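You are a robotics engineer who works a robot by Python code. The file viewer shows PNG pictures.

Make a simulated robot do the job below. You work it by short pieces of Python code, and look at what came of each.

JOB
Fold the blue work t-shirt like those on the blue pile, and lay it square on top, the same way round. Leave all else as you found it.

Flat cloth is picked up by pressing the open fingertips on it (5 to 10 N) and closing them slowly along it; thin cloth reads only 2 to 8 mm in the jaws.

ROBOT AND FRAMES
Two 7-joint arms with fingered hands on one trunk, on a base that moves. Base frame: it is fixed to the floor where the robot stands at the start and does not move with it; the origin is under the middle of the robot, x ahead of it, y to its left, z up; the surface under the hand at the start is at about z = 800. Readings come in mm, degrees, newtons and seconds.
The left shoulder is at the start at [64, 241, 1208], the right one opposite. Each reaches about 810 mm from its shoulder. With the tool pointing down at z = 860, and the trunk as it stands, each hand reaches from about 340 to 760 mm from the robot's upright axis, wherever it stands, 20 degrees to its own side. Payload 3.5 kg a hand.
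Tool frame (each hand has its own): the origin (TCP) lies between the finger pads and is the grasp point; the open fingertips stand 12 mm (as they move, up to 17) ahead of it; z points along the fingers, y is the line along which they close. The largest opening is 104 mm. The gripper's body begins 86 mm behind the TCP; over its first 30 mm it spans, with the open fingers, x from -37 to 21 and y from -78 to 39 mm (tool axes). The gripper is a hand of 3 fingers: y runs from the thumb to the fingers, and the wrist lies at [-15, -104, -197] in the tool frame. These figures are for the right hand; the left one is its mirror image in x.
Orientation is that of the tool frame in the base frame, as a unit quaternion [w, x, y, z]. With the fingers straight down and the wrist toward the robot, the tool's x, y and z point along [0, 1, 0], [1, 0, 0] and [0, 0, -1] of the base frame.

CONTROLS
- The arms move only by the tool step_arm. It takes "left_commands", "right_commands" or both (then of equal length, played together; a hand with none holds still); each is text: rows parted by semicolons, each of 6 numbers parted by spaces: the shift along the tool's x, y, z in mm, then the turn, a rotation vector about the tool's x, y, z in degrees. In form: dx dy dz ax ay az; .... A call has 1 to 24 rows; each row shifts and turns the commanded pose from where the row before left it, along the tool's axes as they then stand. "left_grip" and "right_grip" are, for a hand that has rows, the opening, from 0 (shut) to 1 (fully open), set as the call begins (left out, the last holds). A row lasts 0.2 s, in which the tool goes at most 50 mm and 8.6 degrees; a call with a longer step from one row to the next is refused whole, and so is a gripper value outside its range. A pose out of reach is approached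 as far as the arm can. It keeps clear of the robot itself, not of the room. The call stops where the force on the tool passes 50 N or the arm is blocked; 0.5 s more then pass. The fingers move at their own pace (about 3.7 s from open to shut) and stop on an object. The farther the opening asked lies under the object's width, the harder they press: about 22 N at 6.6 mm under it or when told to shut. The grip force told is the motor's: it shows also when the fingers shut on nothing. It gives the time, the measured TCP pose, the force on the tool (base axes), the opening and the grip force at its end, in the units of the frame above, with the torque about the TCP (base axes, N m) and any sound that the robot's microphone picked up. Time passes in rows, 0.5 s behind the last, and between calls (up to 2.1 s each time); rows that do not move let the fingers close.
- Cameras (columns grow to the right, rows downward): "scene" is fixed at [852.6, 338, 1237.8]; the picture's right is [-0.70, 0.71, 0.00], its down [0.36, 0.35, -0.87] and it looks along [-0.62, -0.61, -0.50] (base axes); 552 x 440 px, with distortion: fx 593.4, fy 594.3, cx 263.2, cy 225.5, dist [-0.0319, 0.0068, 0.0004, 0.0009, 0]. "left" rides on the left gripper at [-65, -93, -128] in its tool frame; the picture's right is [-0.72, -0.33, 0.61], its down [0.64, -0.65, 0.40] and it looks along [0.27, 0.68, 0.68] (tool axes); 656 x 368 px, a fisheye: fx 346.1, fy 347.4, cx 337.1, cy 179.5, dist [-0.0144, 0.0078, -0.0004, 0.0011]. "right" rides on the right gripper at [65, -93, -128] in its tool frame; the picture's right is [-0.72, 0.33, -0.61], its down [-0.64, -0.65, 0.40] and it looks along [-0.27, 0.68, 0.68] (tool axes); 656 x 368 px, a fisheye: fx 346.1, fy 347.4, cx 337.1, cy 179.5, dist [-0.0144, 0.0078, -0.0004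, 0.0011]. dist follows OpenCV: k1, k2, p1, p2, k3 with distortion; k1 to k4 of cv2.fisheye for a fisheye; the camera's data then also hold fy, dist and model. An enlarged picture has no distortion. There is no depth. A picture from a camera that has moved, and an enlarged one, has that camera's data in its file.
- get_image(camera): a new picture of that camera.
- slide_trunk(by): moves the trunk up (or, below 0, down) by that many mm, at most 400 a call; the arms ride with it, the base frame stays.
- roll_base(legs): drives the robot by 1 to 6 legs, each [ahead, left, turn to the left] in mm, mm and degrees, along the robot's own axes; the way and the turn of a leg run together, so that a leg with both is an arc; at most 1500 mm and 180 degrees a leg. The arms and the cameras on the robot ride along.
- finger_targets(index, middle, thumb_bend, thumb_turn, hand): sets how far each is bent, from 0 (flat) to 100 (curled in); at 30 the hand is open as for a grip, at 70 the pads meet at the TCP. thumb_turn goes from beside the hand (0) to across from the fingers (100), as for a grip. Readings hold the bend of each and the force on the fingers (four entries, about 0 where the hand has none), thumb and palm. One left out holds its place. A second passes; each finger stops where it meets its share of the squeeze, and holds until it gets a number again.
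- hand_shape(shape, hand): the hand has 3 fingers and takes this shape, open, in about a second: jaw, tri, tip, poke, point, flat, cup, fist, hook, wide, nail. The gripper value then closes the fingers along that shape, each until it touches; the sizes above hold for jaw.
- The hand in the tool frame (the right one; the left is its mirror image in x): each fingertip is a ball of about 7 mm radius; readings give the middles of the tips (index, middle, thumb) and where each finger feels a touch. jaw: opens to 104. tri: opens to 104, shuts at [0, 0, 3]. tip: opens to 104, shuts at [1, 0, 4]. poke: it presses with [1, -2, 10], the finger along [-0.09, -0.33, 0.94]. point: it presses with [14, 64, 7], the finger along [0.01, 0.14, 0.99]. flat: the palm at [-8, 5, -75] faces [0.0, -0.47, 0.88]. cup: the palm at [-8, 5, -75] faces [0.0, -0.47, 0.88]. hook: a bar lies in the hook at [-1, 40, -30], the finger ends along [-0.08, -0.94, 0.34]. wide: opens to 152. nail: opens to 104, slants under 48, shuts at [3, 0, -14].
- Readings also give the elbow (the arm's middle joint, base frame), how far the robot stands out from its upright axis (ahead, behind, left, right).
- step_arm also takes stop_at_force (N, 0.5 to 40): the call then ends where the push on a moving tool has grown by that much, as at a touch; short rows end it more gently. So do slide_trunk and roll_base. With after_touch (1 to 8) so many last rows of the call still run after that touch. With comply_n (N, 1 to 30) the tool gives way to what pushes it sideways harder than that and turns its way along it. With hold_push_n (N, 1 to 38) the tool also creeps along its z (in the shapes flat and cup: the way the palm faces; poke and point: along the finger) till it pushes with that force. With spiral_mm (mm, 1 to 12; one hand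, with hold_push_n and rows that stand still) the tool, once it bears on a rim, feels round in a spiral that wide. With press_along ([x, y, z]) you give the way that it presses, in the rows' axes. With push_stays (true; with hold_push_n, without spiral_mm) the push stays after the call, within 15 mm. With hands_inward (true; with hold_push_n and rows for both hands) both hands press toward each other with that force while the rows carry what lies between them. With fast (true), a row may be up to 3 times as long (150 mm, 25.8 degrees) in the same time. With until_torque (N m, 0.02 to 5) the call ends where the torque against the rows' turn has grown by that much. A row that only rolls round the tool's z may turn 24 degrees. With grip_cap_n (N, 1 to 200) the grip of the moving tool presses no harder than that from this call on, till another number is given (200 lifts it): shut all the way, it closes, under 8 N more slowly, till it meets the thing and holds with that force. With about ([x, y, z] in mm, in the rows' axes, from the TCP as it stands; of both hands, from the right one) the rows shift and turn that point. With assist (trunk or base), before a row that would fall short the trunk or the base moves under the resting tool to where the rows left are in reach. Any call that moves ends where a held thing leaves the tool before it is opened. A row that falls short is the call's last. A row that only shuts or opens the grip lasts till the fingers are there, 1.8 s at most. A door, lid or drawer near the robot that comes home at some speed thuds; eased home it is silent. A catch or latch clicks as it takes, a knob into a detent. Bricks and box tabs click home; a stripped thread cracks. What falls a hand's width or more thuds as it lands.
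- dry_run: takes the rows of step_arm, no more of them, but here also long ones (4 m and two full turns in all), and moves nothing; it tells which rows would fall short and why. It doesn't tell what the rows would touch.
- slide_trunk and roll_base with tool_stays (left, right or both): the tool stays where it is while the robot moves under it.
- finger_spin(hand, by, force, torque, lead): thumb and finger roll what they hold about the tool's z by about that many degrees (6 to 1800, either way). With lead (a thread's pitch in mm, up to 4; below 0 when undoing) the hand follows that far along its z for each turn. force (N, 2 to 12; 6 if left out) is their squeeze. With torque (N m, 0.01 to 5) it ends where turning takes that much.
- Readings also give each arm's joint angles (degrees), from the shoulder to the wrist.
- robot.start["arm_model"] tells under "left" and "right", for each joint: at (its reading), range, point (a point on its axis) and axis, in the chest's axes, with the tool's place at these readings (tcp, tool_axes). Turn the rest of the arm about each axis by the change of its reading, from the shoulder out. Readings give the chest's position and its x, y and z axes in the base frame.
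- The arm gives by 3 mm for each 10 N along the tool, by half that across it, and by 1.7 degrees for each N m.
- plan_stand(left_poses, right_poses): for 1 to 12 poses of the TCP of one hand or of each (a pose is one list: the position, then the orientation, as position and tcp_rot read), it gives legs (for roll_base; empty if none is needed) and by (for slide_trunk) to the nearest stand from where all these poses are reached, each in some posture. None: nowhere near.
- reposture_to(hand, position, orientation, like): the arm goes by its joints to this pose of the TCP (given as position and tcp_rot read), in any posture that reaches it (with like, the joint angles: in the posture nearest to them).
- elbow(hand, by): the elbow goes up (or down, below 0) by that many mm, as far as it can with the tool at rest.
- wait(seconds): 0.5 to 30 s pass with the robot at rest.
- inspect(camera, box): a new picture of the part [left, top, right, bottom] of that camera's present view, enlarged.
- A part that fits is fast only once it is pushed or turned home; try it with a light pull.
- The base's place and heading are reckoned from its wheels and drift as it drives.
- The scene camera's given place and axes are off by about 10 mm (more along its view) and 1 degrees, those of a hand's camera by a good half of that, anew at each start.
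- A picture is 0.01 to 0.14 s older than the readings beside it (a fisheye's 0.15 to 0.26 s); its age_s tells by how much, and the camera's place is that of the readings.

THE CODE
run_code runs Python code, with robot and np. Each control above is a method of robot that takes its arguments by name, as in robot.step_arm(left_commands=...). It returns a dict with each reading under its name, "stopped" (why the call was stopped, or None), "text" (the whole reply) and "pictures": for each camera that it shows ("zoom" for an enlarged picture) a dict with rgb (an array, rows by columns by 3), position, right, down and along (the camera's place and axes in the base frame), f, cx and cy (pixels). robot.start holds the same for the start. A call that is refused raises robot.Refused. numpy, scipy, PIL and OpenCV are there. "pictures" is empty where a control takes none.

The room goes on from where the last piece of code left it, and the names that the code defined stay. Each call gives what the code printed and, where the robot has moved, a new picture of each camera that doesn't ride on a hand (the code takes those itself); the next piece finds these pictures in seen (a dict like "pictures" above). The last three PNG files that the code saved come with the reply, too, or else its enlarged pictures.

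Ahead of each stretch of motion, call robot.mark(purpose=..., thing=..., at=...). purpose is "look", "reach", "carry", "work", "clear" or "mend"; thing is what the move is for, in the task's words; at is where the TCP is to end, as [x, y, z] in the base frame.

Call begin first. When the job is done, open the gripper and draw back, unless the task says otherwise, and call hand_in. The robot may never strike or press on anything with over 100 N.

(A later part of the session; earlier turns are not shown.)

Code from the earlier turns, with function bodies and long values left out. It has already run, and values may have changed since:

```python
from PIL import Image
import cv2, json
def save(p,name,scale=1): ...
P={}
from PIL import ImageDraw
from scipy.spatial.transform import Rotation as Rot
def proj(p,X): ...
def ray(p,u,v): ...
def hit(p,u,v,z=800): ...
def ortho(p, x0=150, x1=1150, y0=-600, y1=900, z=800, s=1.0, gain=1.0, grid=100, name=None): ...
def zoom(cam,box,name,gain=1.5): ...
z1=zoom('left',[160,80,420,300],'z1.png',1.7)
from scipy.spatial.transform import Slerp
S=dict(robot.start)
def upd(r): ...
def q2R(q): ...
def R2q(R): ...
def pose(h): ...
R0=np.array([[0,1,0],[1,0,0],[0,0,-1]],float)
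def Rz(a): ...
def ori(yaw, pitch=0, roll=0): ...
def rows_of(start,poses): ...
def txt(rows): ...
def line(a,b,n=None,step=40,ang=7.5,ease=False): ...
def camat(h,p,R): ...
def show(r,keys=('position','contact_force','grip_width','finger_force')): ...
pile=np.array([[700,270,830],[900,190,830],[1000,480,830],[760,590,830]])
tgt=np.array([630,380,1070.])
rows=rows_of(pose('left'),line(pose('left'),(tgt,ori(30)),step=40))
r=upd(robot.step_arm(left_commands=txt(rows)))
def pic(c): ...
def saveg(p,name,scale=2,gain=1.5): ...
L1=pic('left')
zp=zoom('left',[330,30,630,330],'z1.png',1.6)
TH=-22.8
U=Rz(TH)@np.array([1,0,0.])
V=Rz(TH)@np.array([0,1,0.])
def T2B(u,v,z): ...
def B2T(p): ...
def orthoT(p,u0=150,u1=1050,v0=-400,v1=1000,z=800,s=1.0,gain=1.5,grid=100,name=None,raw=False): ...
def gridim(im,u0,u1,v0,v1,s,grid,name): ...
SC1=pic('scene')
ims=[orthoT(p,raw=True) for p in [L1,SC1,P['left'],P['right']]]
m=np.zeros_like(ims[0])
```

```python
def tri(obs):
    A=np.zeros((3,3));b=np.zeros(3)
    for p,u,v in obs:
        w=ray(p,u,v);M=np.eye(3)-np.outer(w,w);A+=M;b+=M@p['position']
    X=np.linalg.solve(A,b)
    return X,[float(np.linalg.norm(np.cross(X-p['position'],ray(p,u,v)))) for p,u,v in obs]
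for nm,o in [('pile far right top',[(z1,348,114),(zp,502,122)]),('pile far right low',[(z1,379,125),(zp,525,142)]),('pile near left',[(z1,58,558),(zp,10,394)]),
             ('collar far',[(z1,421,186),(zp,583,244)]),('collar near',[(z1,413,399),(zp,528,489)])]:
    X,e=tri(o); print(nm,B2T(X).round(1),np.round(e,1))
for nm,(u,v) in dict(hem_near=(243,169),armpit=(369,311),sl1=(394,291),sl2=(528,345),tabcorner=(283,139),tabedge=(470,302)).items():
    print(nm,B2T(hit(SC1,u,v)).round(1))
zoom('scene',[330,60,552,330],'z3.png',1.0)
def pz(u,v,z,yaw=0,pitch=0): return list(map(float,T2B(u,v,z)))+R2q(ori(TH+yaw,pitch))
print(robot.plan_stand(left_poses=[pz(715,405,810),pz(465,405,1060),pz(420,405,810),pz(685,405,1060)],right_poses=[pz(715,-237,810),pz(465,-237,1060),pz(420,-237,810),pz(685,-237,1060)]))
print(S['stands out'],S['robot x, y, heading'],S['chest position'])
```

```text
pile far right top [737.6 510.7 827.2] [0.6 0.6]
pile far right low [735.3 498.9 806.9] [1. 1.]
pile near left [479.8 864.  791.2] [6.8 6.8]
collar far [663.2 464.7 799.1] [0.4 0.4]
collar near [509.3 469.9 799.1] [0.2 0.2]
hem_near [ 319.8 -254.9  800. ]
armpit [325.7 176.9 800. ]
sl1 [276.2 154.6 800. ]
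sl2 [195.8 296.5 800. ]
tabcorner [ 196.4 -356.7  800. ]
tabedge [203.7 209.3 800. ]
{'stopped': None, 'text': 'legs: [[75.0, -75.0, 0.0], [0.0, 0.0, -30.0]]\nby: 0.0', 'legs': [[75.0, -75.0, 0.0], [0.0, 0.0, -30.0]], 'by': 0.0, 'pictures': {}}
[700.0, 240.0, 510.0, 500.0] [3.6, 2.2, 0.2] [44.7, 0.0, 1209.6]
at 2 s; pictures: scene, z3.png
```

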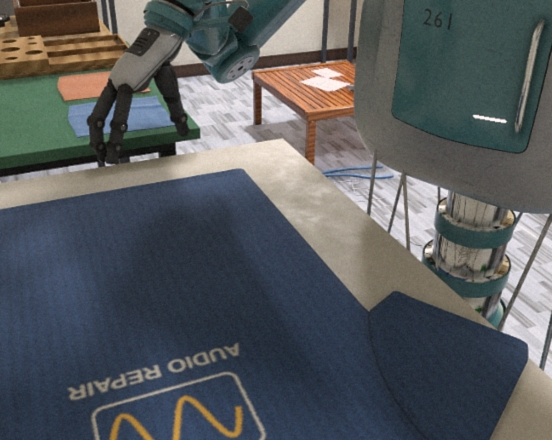

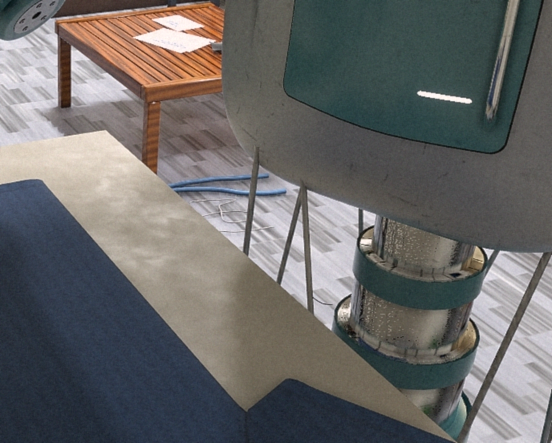

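```python
zb=robot.inspect(camera='scene',box=[330,60,552,330])['pictures']['zoom']
from scipy.optimize import least_squares
def sym(p,a,b):
    def f(x):
        u,v,_=proj(p,np.array([[x[0],-x[1],x[2]],[x[0],x[1],x[2]]])); return [u[0]-a[0],v[0]-a[1],u[1]-b[0],v[1]-b[1]]
    s=least_squares(f,[120,80,900]); return s.x.round(0),s.fun.round(1)
print(sym(zb,(284,96),(508,156)))
for x in [80,100,120,140]:
    for nm,(u,v) in dict(bottom=(385,215),strutA=(258,147),strutB=(304,183),strutC=(549,252)).items():
        w=ray(zb,u,v);t=(x-zb['position'][0])/w[0];print(x,nm,(zb['position']+t*w).round(0),end=' | ')
    print()
for nm,(u,v) in dict(col1=(425,235),col2=(405,350)).items():
    w=ray(zb,u,v); 
    for y in [0]:
        t=(y-zb['position'][1])/w[1];print(nm,(zb['position']+t*w).round(0))
```

```text
(array([146.,  99., 949.]), array([ 0.5, -1.8, -0.4,  1.5]))
80 bottom [ 80. -19. 836.] | 80 strutA [  80. -164.  861.] | 80 strutB [  80. -107.  840.] | 80 strutC [ 80. 127. 853.] | 
100 bottom [100. -10. 846.] | 100 strutA [ 100. -151.  871.] | 100 strutB [100. -95. 850.] | 100 strutC [100. 132. 863.] | 
120 bottom [120.  -0. 856.] | 120 strutA [ 120. -138.  880.] | 120 strutB [120. -84. 860.] | 120 strutC [120. 138. 873.] | 
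140 bottom [140.   9. 867.] | 140 strutA [ 140. -125.  890.] | 140 strutB [140. -72. 870.] | 140 strutC [140. 143. 883.] | 
col1 [ 27.   0. 802.]
col2 [ 17.   0. 663.]
at 2 s; pictures: 021_zoom.png
```

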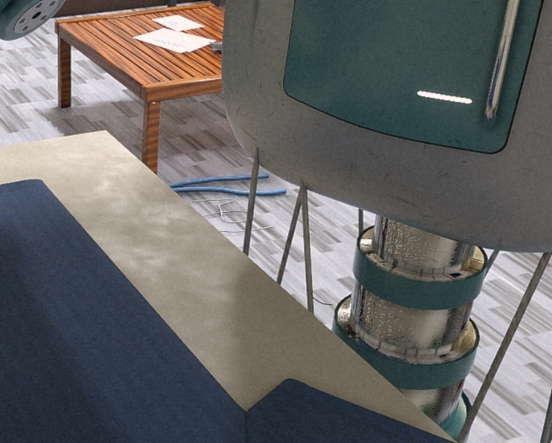

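```python
TH=-23.6
U=Rz(TH)@np.array([1,0,0.]); V=Rz(TH)@np.array([0,1,0.])
def leg_to(u,v,head):
    x,y,h=S['robot x, y, heading']; g=T2B(u,v,0)-np.array([x,y,0]); th=TH+head-h
    d=Rz(-(h+th/2))@g; k=1 if abs(th)<1e-3 else np.radians(th)/(2*np.sin(np.radians(th)/2))
    return [float(d[0]*k),float(d[1]*k),float(th)]
lg=leg_to(32,92,0); print(lg)
robot.mark(purpose='reach',thing='blue work t-shirt',at=T2B(662,472,1070).tolist())
r=upd(robot.roll_base(legs=[lg])); show(r); print(r['text'])
print(B2T(S['robot x, y, heading'][:2]+[0]),B2T(S['left_position']),B2T(S['right_position']))
L2=pic('left');R2=pic('right')
orthoT(L2,name='a.png');orthoT(R2,name='b.png');
```

```text
[47.54509042602026, 81.12193605700944, -23.8]
t 4.1 stopped None
  left position=[792.2, 155.4, 1070.6] contact_force=[-0.3, -0.4, -0.4] grip_width=103.7 finger_force=0.1
  right position=[357.0, -356.3, 943.0] contact_force=[0.0, 0.5, -0.6] grip_width=103.7 finger_force=0.1
t: 4.1
left_position: [792.2, 155.4, 1070.6]
left_tcp_rot: [0.0, 0.672, 0.74, -0.001]
left_contact_force: [-0.3, -0.4, -0.4]
left_ft_torque: [0.04, -0.06, 0.02]
left_grip_width: 103.7
left_finger_force: 0.1
left_shape: jaw
left_bend: [30.0, 30.0, 30.0, 97.0]
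left_finger forces: [0.0, 0.0, 0.0, 0.0, 0.0, 0.1]
left_fingertips: [[-6.6, 58.1, 2.4], [10.8, 59.5, 4.3], [0.7, -58.8, 1.8]]
left_joint angles: [83.1, 45.7, -54.6, 79.9, 44.3, -90.6, 51.5]
left_elbow: [506.0, 350.0, 1168.0]
right_position: [357.0, -356.3, 943.0]
right_tcp_rot: [0.0, 0.84, 0.542, 0.0]
right_contact_force: [0.0, 0.5, -0.6]
right_ft_torque: [-0.08, -0.08, -0.03]
right_grip_width: 103.7
right_finger_force: 0.1
right_shape: jaw
right_bend: [30.0, 30.0, 30.0, 97.0]
right_finger forces: [0.0, 0.0, 0.0, 0.0, 0.1, 0.0]
right_fingertips: [[5.5, 58.4, 3.1], [-10.6, 58.7, 4.1], [-0.1, -58.9, 2.4]]
right_joint angles: [22.8, 38.4, -12.5, 132.9, 29.4, -98.3, 33.6]
right_elbow: [30.0, -382.0, 983.0]
trunk travel left (down, up): [-304.0, 450.0]
robot x, y, heading: [63.7, 67.8, -24.3]
stands out: [700.0, 240.0, 510.0, 500.0]
chest position: [102.7, 49.6, 1209.6]
chest axes: [[0.9044, -0.408, -0.1246], [0.4112, 0.9115, 0.0], [0.1136, -0.0512, 0.9922]]
[31.22864147 87.63162644  0.        ] [ 663.7283147   459.55927177 1070.6       ] [ 469.78585475 -183.57543592  943.        ]
at 4 s; pictures: scene, a.png, b.png
```

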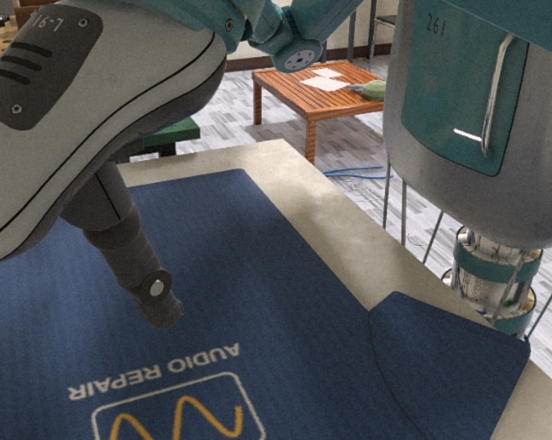

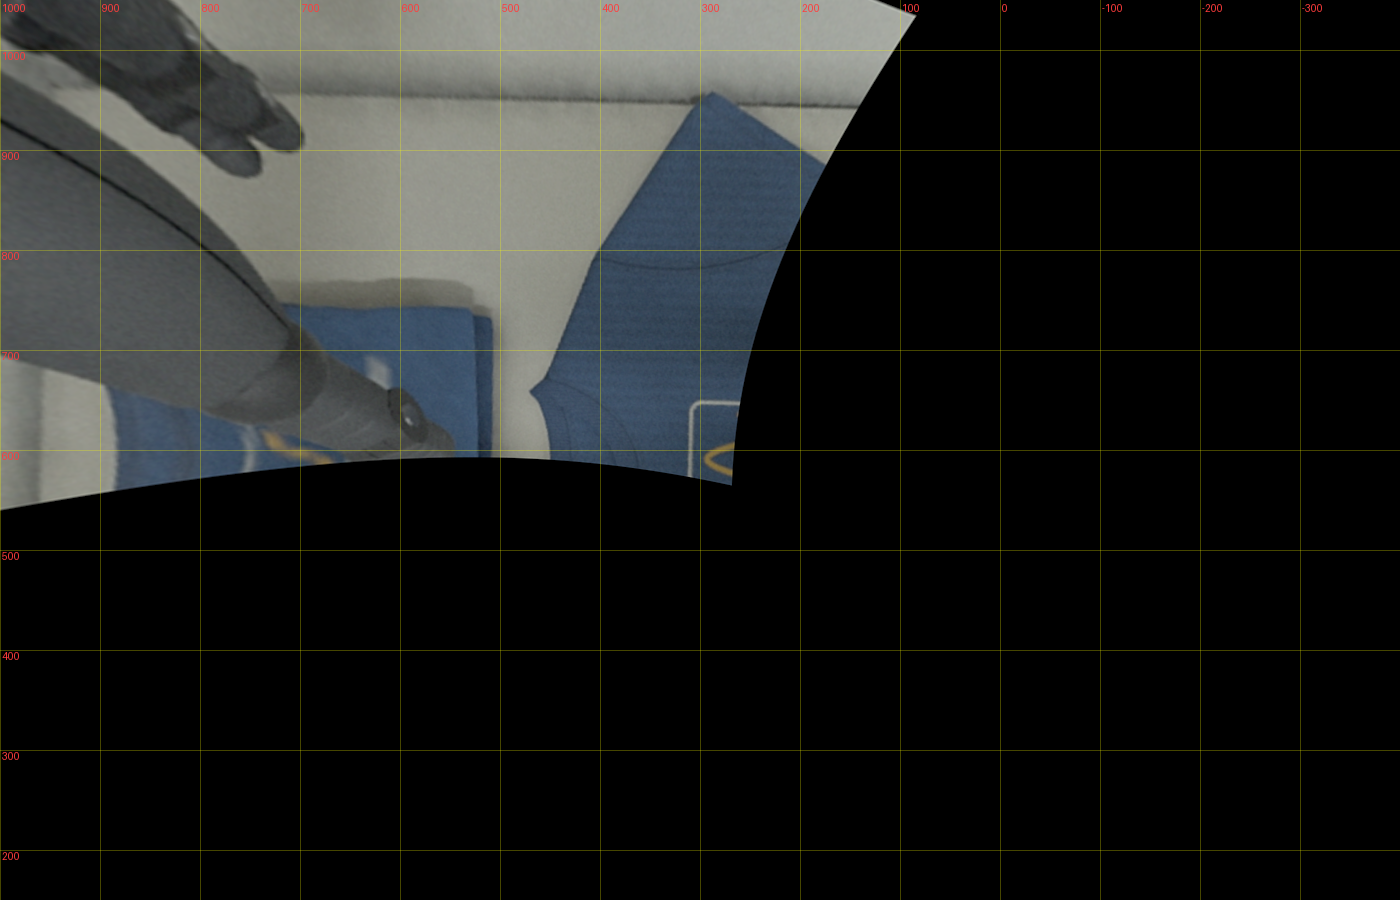

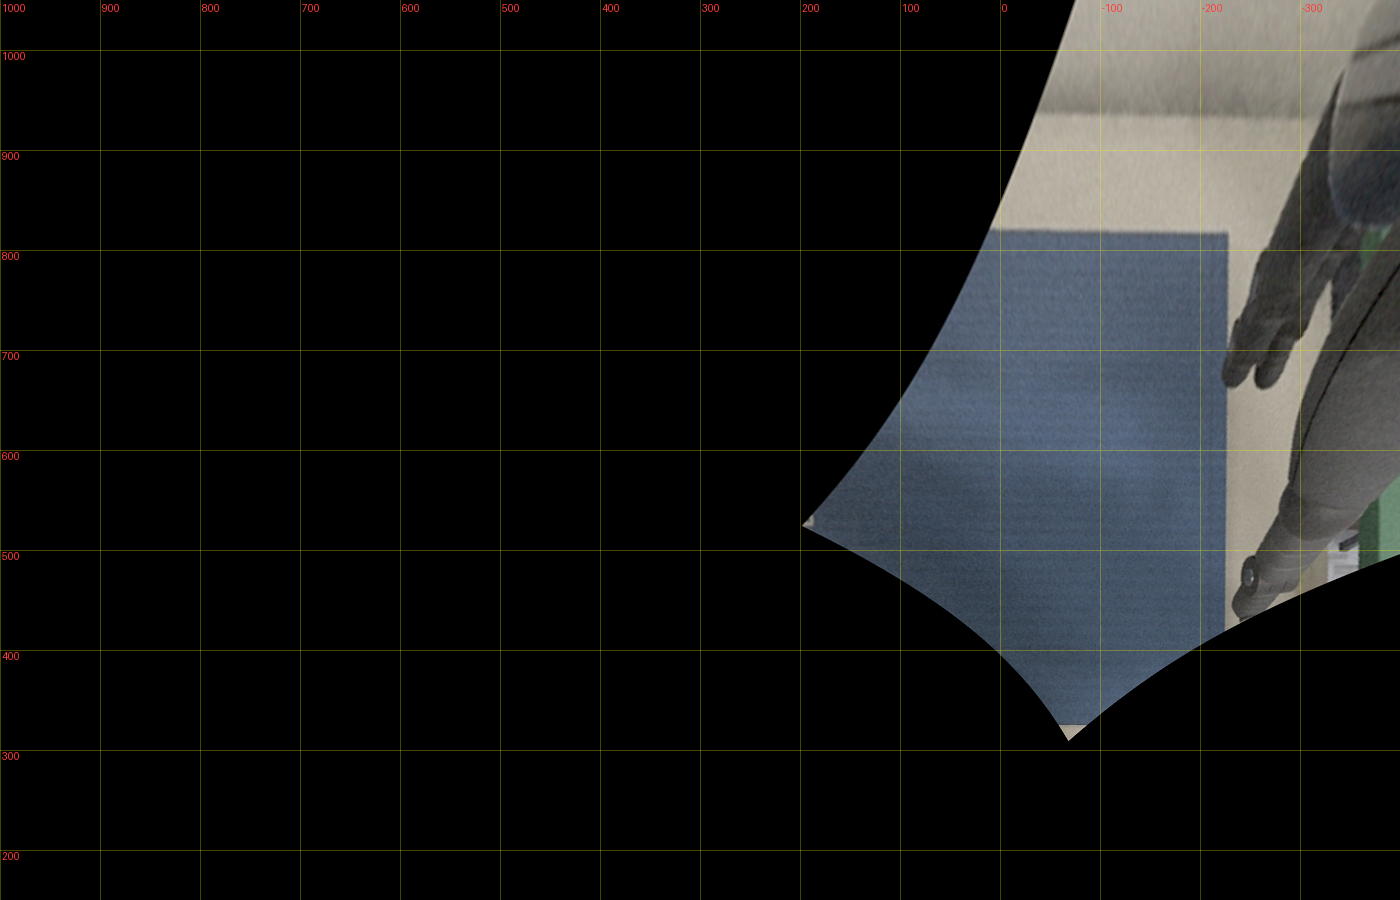

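```python
TH=-24.4
U=Rz(TH)@np.array([1,0,0.]); V=Rz(TH)@np.array([0,1,0.])
def TP(u,v,z,yaw=0,pitch=0,roll=0): return (T2B(u,v,z),ori(TH+yaw,pitch,roll))
def dry(L=None,R=None):
    k={}
    if L: k['left_commands']=txt(rows_of(pose('left'),L))
    if R: k['right_commands']=txt(rows_of(pose('right'),R))
    print(robot.dry_run(**k)['text'])
for p in [0,3]:
    dry([TP(713,422,900,0,p),TP(713,422,808,0,p),TP(600,422,930),TP(470,422,1060),TP(725,422,820,0,p)],[TP(713,-195,900,0,p),TP(713,-195,808,0,p),TP(600,-195,930),TP(470,-195,1060),TP(725,-195,820,0,p)])
dry([TP(713,422,900),TP(725,422,820,0,-15),TP(725,422,820,0,-30)],[TP(713,-195,900),TP(725,-195,820,0,-15),TP(725,-195,820,0,-30)])
```

```text
every row is in reach
left fingertips at the last pose, as now bent (base frame): [[885.0, 55.0, 817.0], [893.0, 70.0, 816.0], [781.0, 109.0, 818.0]]
right fingertips at the last pose, as now bent (base frame): [[635.0, -495.0, 817.0], [629.0, -511.0, 816.0], [526.0, -453.0, 818.0]]
every row is in reach
left fingertips at the last pose, as now bent (base frame): [[885.0, 55.0, 820.0], [893.0, 70.0, 819.0], [781.0, 109.0, 815.0]]
right fingertips at the last pose, as now bent (base frame): [[635.0, -495.0, 820.0], [629.0, -511.0, 819.0], [526.0, -453.0, 815.0]]
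left hand would fall short: row 2, 3 (row 2: the arm is stretched; short by 33.0 mm and 6.0 degrees; the last pose is in reach with the trunk moved by -200.0 mm; with assist the robot looks for a place from which the rows are in reach)
right hand would fall short: row 2, 3 (row 2: the arm is stretched; short by 24.0 mm and 4.0 degrees; the last pose is in reach with the trunk moved by -300.0 mm; with assist the robot looks for a place from which the rows are in reach)
left fingertips at the last pose, as now bent (base frame): [[876.0, 59.0, 789.0], [884.0, 74.0, 787.0], [787.0, 106.0, 848.0]]
right fingertips at the last pose, as now bent (base frame): [[626.0, -492.0, 788.0], [620.0, -507.0, 787.0], [532.0, -455.0, 848.0]]
at 4 s; pictures: scene
```

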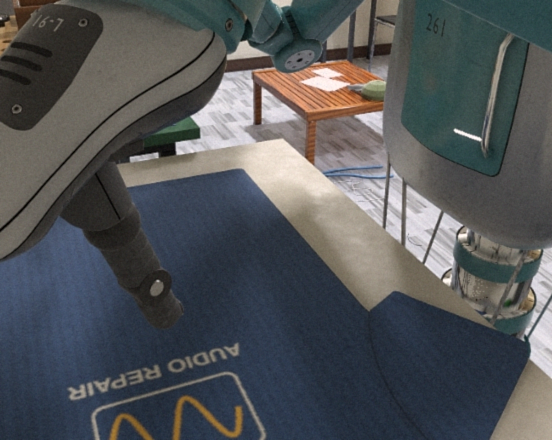

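```python
def path(h,wps,n):
    # smooth path through waypoints in n rows
    from scipy.interpolate import PchipInterpolator, CubicSpline
    pts=[pose(h)]+list(wps); Ps=np.array([p for p,_ in pts])
    seg=[max(np.linalg.norm(Ps[i+1]-Ps[i]),5.8*np.degrees(Rot.from_matrix(pts[i][1].T@pts[i+1][1]).magnitude()),1e-3) for i in range(len(pts)-1)]
    s=np.r_[0,np.cumsum(seg)]; f=PchipInterpolator(s,Ps); sl=Slerp(s,Rot.from_matrix([R for _,R in pts]))
    w=np.ones(n)
    if n>=5: w[0]=w[-1]=0.6
    t=np.minimum(np.cumsum(w)/w.sum()*s[-1],s[-1])
    return [(f(x),sl(x).as_matrix()) for x in t]
def go(L=None,R=None,n=None,speed=40,tail=0,test=False,**kw):
    if n is None:
        n=1
        for h,W in (('left',L),('right',R)):
            if W:
                pts=[pose(h)]+list(W)
                d=sum(max(np.linalg.norm(pts[i+1][0]-pts[i][0]),5.8*np.degrees(Rot.from_matrix(pts[i][1].T@pts[i+1][1]).magnitude())) for i in range(len(W)))
                m=int(np.ceil(d/speed)); n=max(n,m+(1 if m>=4 else 0))
    k={}
    for h,W in (('left',L),('right',R)):
        if W: k[h+'_commands']=txt(rows_of(pose(h),path(h,W,n))+[[0]*6]*tail)
    if test:
        print(n,robot.dry_run(**k)['text']); return
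    r=upd(robot.step_arm(**k,**kw)); st(r); return r
def st(r):
    print('t',r['t'],'stopped',r['stopped'])
    for h in ['left','right']:
        f=np.array(r[h+'_contact_force'])
        print(' ',h,'T',B2T(r[h+'_position']).round(1),'F',B2T(f).round(1),'w',r[h+'_grip_width'],'ff',r[h+'_finger_force'],r[h+'_finger forces'])
robot.mark(purpose='reach',thing='blue work t-shirt, far side',at=T2B(713,422,812).tolist())
go([TP(713,422,880,0,1)],[TP(713,-195,880,0,1)],left_grip=0.6,right_grip=0.6)
L3=pic('left');R3=pic('right')
print(S['left_fingertips'],S['right_fingertips'])
orthoT(L3,550,1000,200,700,s=2,grid=50,name='a.png');orthoT(R3,550,1000,-400,100,s=2,grid=50,name='b.png');
```

```text
t 6.3 stopped None
  left T [713.1 421.9 880.2] F [ 0.3 -0.3  0.1] w 63.2 ff 0.2 [0.0, 0.0, 0.0, 0.0, 0.0, 0.0]
  right T [ 712.4 -194.9  879.9] F [-0.   0.5 -0.4] w 62.8 ff 0.0 [0.0, 0.0, 0.0, 0.0, 0.0, 0.1]
[[-5.7, 38.2, 3.7], [10.4, 37.8, 4.1], [0.1, -39.2, 3.7]] [[4.9, 37.5, 4.5], [-10.6, 39.0, 4.3], [-0.6, -39.3, 3.1]]
at 6 s; pictures: scene, a.png, b.png
```

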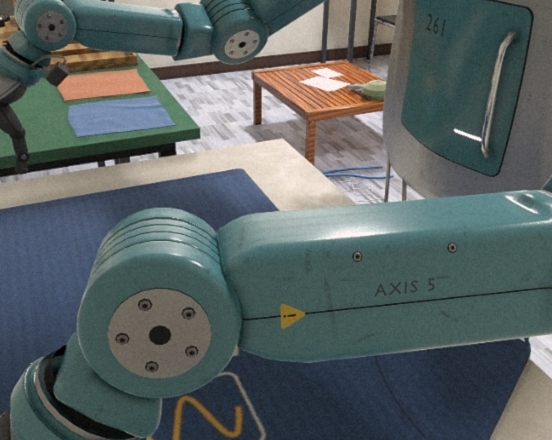

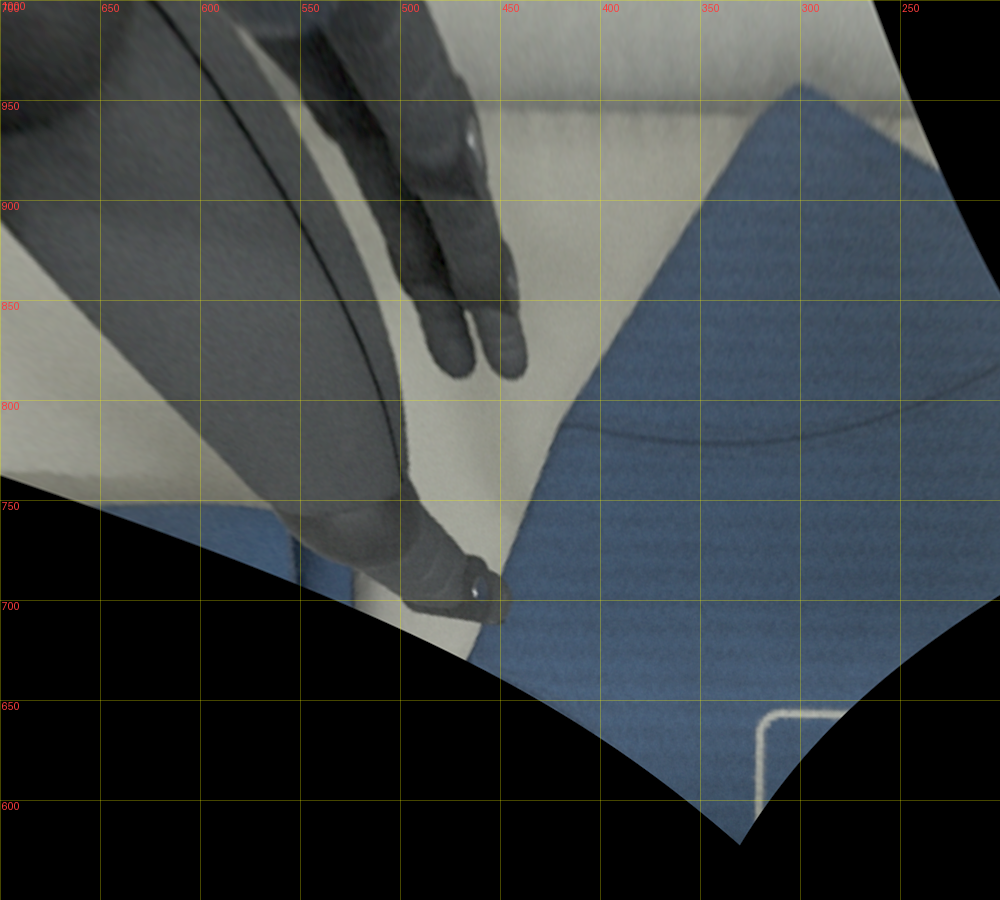

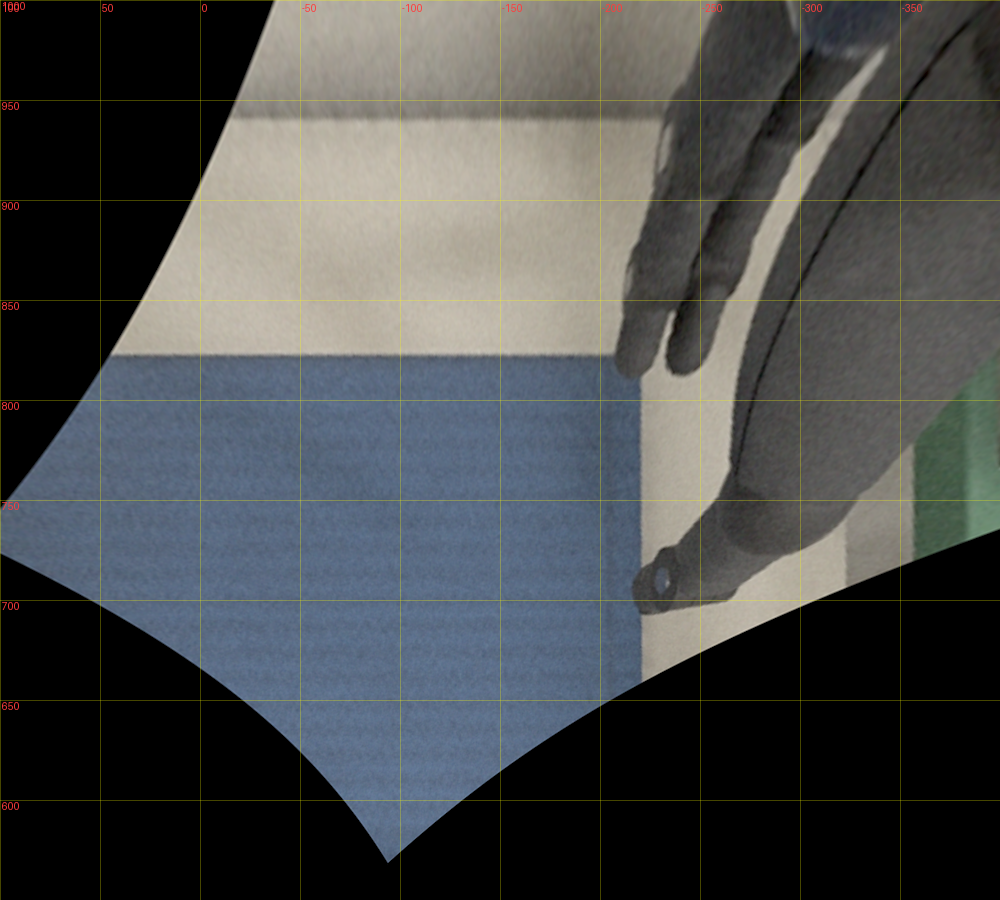

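```python
robot.mark(purpose='reach',thing='blue work t-shirt, far side',at=T2B(711,412,812).tolist())
go([TP(711,412,819,0,1)],[TP(711,-195,819,0,1)],n=3)
Z=lambda n: txt([[0]*6]*n)
r=upd(robot.step_arm(left_commands=Z(5),right_commands=Z(5),hold_push_n=7,push_stays=True)); st(r)
print(r['text'][:600])
```

```text
t 7.4 stopped None
  left T [710.5 412.  819. ] F [0.2 0.2 0. ] w 63.2 ff 0.1 [0.0, 0.0, 0.0, 0.1, 0.0, 0.0]
  right T [ 711.7 -194.5  818.8] F [-0.1  0.3  0.3] w 62.8 ff 0.1 [0.0, 0.0, 0.1, 0.0, 0.0, 0.0]
t 8.5 stopped None
  left T [711.3 411.6 813.5] F [-0.1 -0.3  6.8] w 63.2 ff 0.1 [0.1, 0.0, 0.0, 0.1, 0.0, 0.0]
  right T [ 712.  -194.8  813.3] F [-0.1  0.   7.1] w 62.8 ff 0.2 [0.0, 0.0, 0.1, 0.0, 0.1, 0.0]
t: 8.5
left_position: [817.8, 81.0, 813.5]
left_tcp_rot: [0.008, 0.841, 0.542, 0.006]
left_contact_force: [-0.2, -0.2, 6.8]
left_mean force: [0.09, -0.17, 2.86]
left_still pressing with: 7
left_ft_torque: [0.16, 0.24, 0.04]
left_grip_width: 63.2
left_finger_force: 0.1
left_shape: jaw
left_bend: [46.0, 46.0, 46.0, 99.0]
left_finger forces: [0.1, 0.0, 0.0, 0.1, 0.0, 0.0]
left_fingertips: [[-5.7, 38.2, 3.7], [10.4, 37.8, 4.1], [-1.3, -40.4, 2.5]]
left_joint angles: [64.9, 29.1, -59.1, 45.1, 50.7, -42.6, 16.2]
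left_elbow: [491.0, 275.0, 1072.0]
right_position: [567.9, -471.5, 813.3]
right_tcp_rot:
at 9 s; pictures: scene
```

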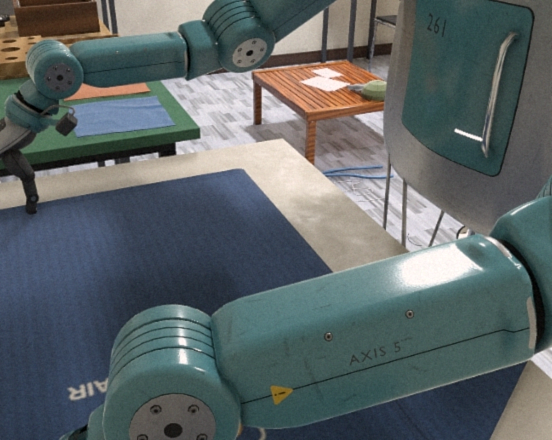

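```python
for h in ['left','right']:
    print(h,B2T(S[h+'_ft_torque']).round(2),S[h+'_fingertips'],S[h+'_finger forces'])
    p,R=pose(h); print([B2T(p+R@np.array(t)).round(1) for t in S[h+'_fingertips']])
print(r['text'])
saveg(pic('left'),'a.png');saveg(pic('right'),'b.png')
```

```text
left [0.05 0.28 0.04] [[-5.7, 38.2, 3.7], [10.4, 37.8, 4.1], [-1.3, -40.4, 2.5]] [0.1, 0.0, 0.0, 0.1, 0.0, 0.0]
[array([749.6, 405.9, 810.6]), array([749.2, 422. , 810.2]), array([671. , 410.3, 810.2])]
right [ 0.01  0.2  -0.01] [[4.9, 37.5, 4.5], [-11.1, 38.2, 4.0], [-0.6, -39.3, 3.1]] [0.0, 0.0, 0.1, 0.0, 0.1, 0.0]
[array([ 749.5, -189.9,  809.5]), array([ 750.2, -205.9,  810.1]), array([ 672.7, -195.4,  809.4])]
t: 8.5
left_position: [817.8, 81.0, 813.5]
left_tcp_rot: [0.008, 0.841, 0.542, 0.006]
left_contact_force: [-0.2, -0.2, 6.8]
left_mean force: [0.09, -0.17, 2.86]
left_still pressing with: 7
left_ft_torque: [0.16, 0.24, 0.04]
left_grip_width: 63.2
left_finger_force: 0.1
left_shape: jaw
left_bend: [46.0, 46.0, 46.0, 99.0]
left_finger forces: [0.1, 0.0, 0.0, 0.1, 0.0, 0.0]
left_fingertips: [[-5.7, 38.2, 3.7], [10.4, 37.8, 4.1], [-1.3, -40.4, 2.5]]
left_joint angles: [64.9, 29.1, -59.1, 45.1, 50.7, -42.6, 16.2]
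left_elbow: [491.0, 275.0, 1072.0]
right_position: [567.9, -471.5, 813.3]
right_tcp_rot: [0.009, 0.84, 0.542, 0.004]
right_contact_force: [-0.1, 0.1, 7.1]
right_mean force: [-0.12, 0.03, 2.64]
right_still pressing with: 7
right_ft_torque: [0.09, 0.18, -0.01]
right_grip_width: 62.8
right_finger_force: 0.2
right_shape: jaw
right_bend: [46.0, 46.0, 46.0, 100.0]
right_finger forces: [0.0, 0.0, 0.1, 0.0, 0.1, 0.0]
right_fingertips: [[4.9, 37.5, 4.5], [-11.1, 38.2, 4.0], [-0.6, -39.3, 3.1]]
right_joint angles: [54.7, 16.8, -25.0, 48.8, 24.2, -53.2, 8.2]
right_elbow: [203.0, -343.0, 1029.0]
left joints allow a turn about the tool's z of: [10.0, -50.0]
right joints allow a turn about the tool's z of: [50.0, -30.0]
trunk travel left (down, up): [-304.0, 450.0]
robot x, y, heading: [63.9, 68.0, -24.3]
stands out: [750.0, 240.0, 440.0, 380.0]
chest position: [101.6, 50.2, 1209.4]
chest axes: [[0.9044, -0.4084, -0.1235], [0.4116, 0.9114, 0.0], [0.1126, -0.0509, 0.9923]]
at 9 s; pictures: a.png, b.png
```

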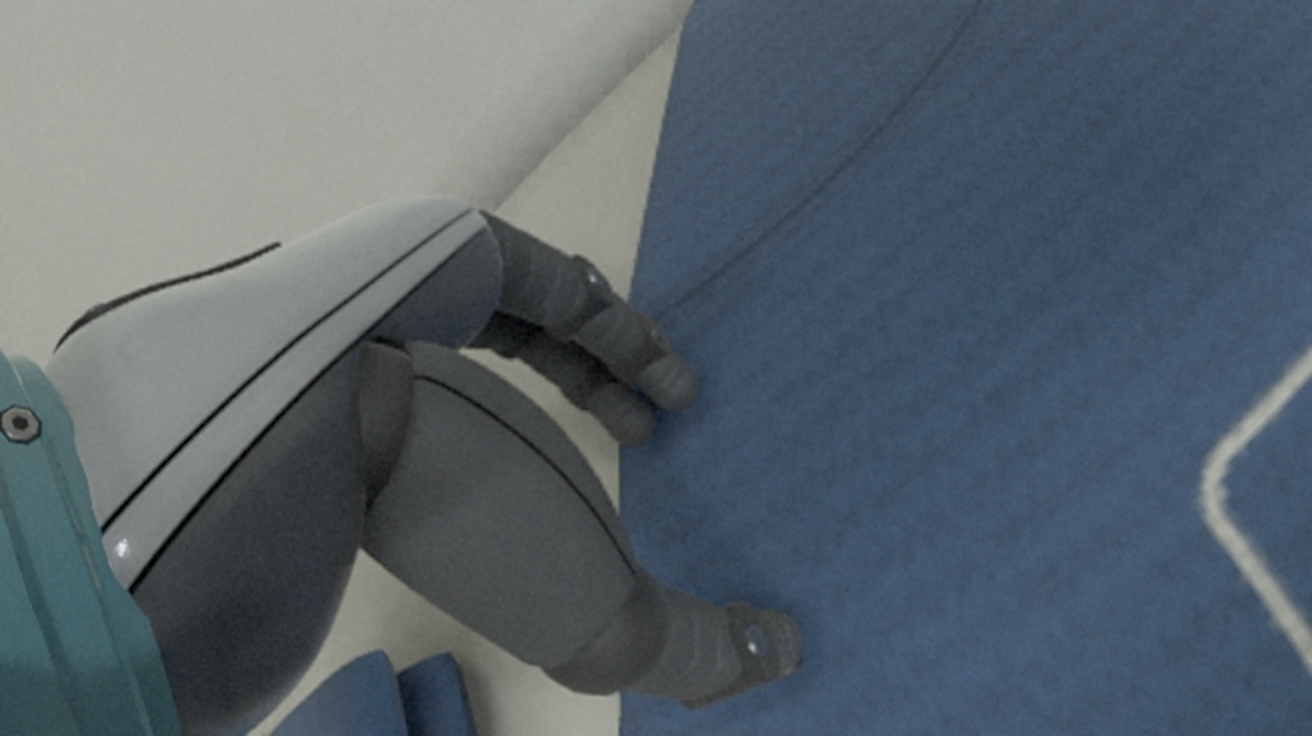

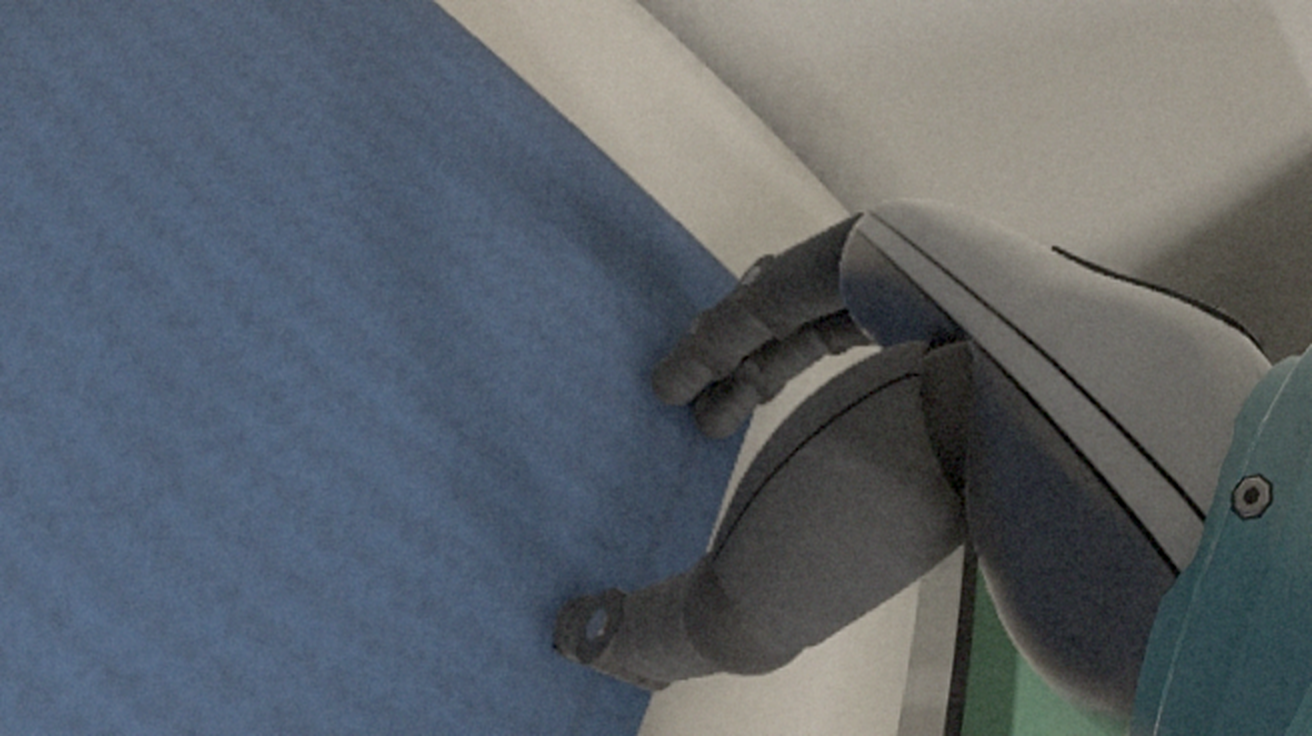

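```python
robot.mark(purpose='work',thing='blue work t-shirt, pinch the far fold line',at=T2B(711,412,812).tolist())
c=txt([[0,0,0,1.5,0,0],[0]*6])
r=upd(robot.step_arm(left_commands=c,right_commands=c,hold_push_n=7,push_stays=True)); st(r)
for h in ['left','right']: print(h,B2T(S[h+'_ft_torque']).round(2))
r=upd(robot.step_arm(left_commands=Z(12),right_commands=Z(12),left_grip=0,right_grip=0,hold_push_n=7)); st(r)
print(S['left_fingertips'],S['right_fingertips'])
saveg(pic('left'),'a.png');saveg(pic('right'),'b.png')
```

```text
t 9.3 stopped None
  left T [711.9 411.4 813.3] F [-1.2 -0.1  7.7] w 62.4 ff 0.1 [0.1, 0.0, 0.1, 0.0, 0.0, 0.1]
  right T [ 712.  -194.7  813. ] F [ 0.  -0.3  6. ] w 63.2 ff 0.1 [0.0, 0.0, 0.0, 0.1, 0.0, 0.0]
left [ 0.13 -0.16  0.09]
right [-0.07 -0.2   0.  ]
t 14.7 stopped None
  left T [711.6 411.1 814. ] F [ 0.2 -0.1  6.1] w 0.0 ff 21.6 [0.0, 0.1, 0.0, 0.1, 0.1, 0.1]
  right T [ 712.4 -194.   813.2] F [-1.8  1.6  7.5] w 0.0 ff 21.7 [0.0, 0.0, 0.0, 0.0, 0.0, 0.1]
[[-6.8, 3.4, 4.0], [11.3, 1.7, 3.9], [-0.9, -12.9, 3.8]] [[7.0, 1.1, 4.1], [-13.2, 0.5, 2.5], [-1.2, -12.4, 2.7]]
at 15 s; pictures: scene, a.png, b.png
```

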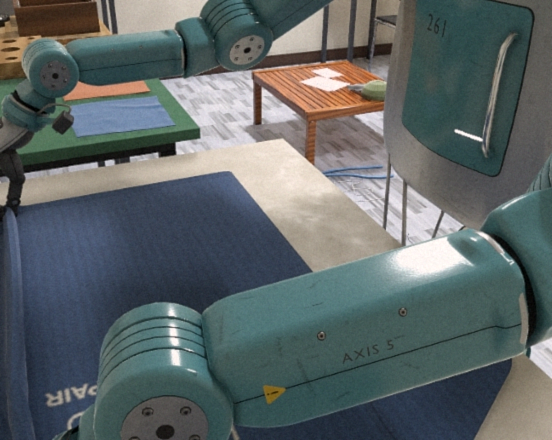

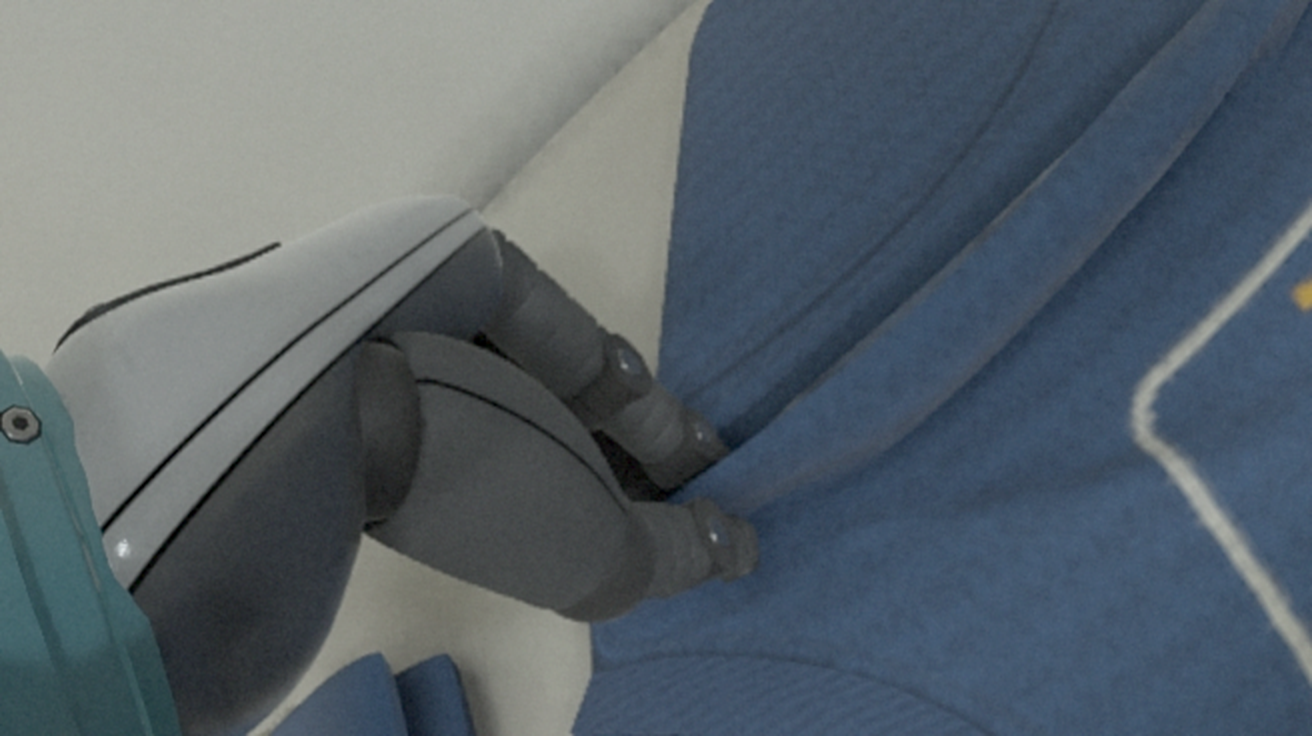

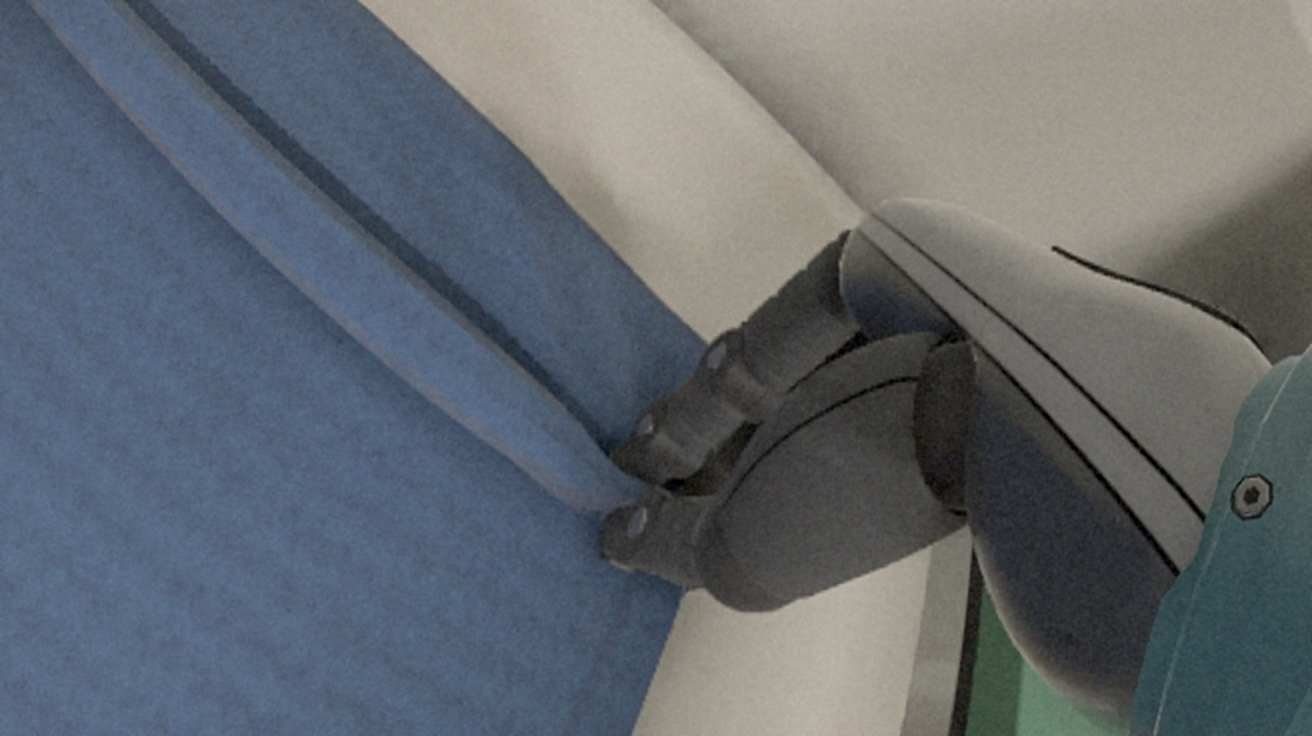

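```python
L4=pic('left');R4=pic('right');SC4=pic('scene')
a=orthoT(L4,600,1000,200,550,s=2,grid=50);b=orthoT(R4,600,1000,-300,50,s=2,grid=50)
def side(ims,name):
    W=sum(i.width for i in ims);H=max(i.height for i in ims);I=Image.new('RGB',(W,H));x=0
    for i in ims: I.paste(i,(x,0));x+=i.width
    I.save(name)
side([a,b],'a.png')
side([orthoT(SC1,150,800,-300,450,grid=50),orthoT(SC4,150,800,-300,450,grid=50)],'b.png')
```

```text
at 15 s; pictures: a.png, b.png
```

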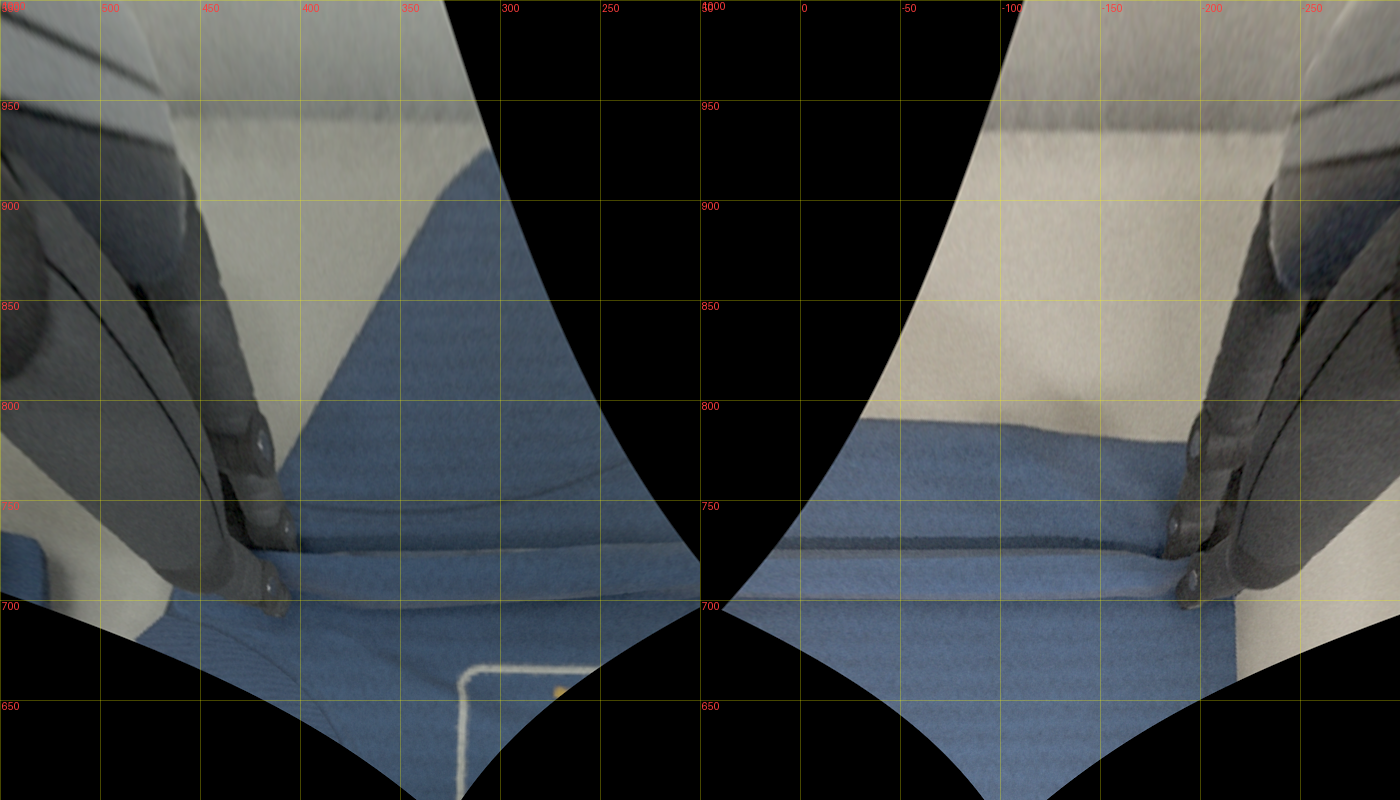

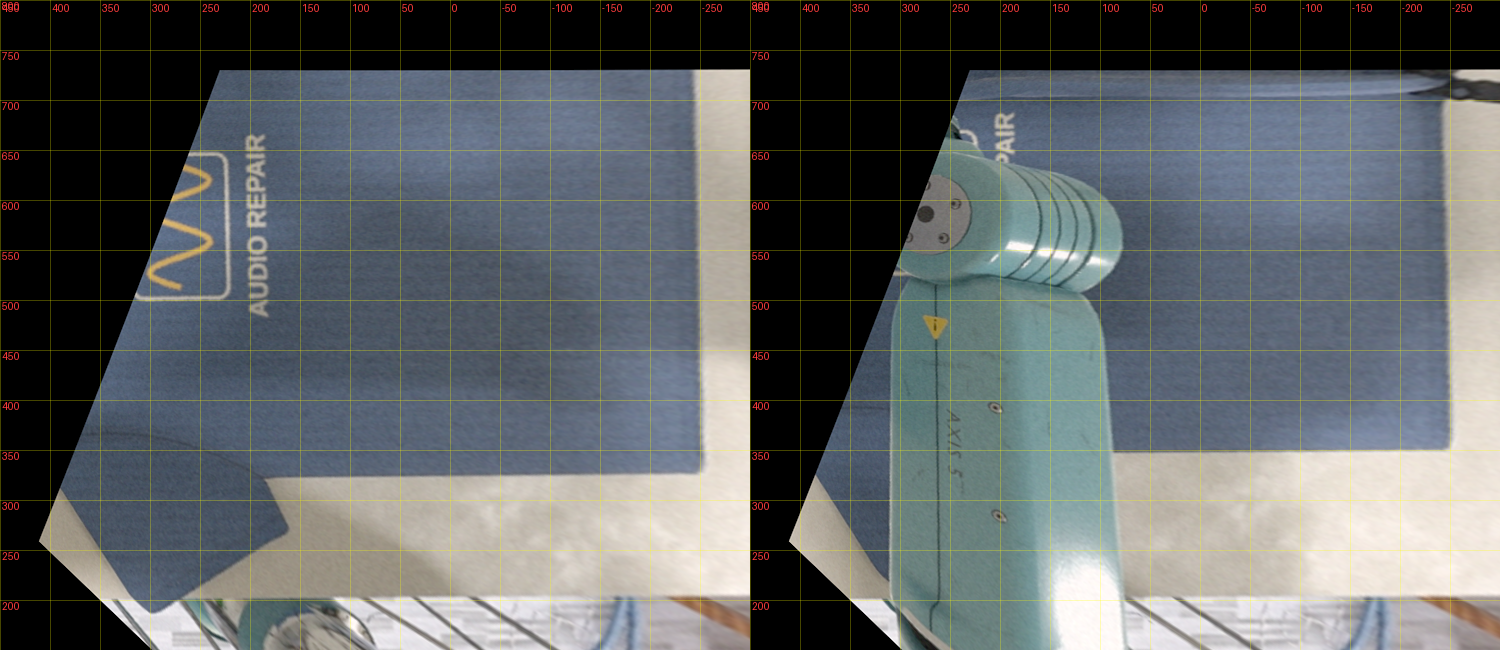

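```python
robot.mark(purpose='work',thing='blue work t-shirt, fold the far side under',at=T2B(495,412,1045).tolist())
r=go([TP(705,411.5,840),TP(600,412,945),TP(495,412,1045)],[TP(705,-194.5,840),TP(600,-195,945),TP(495,-195,1045)],speed=28)
saveg(pic('left'),'a.png');saveg(pic('right'),'b.png')
```

```text
t 17.8 stopped None
  left T [ 496.4  411.8 1042.7] F [ 0.  -1.  -0.7] w 0.0 ff 22.0 [0.0, 0.0, 0.1, 0.0, 0.1, 0.0]
  right T [ 494.7 -194.  1041.1] F [-0.2  0.2 -0.4] w 0.0 ff 22.0 [0.1, 0.0, 0.0, 0.1, 0.0, 0.0]
at 19 s; pictures: scene, a.png, b.png
```

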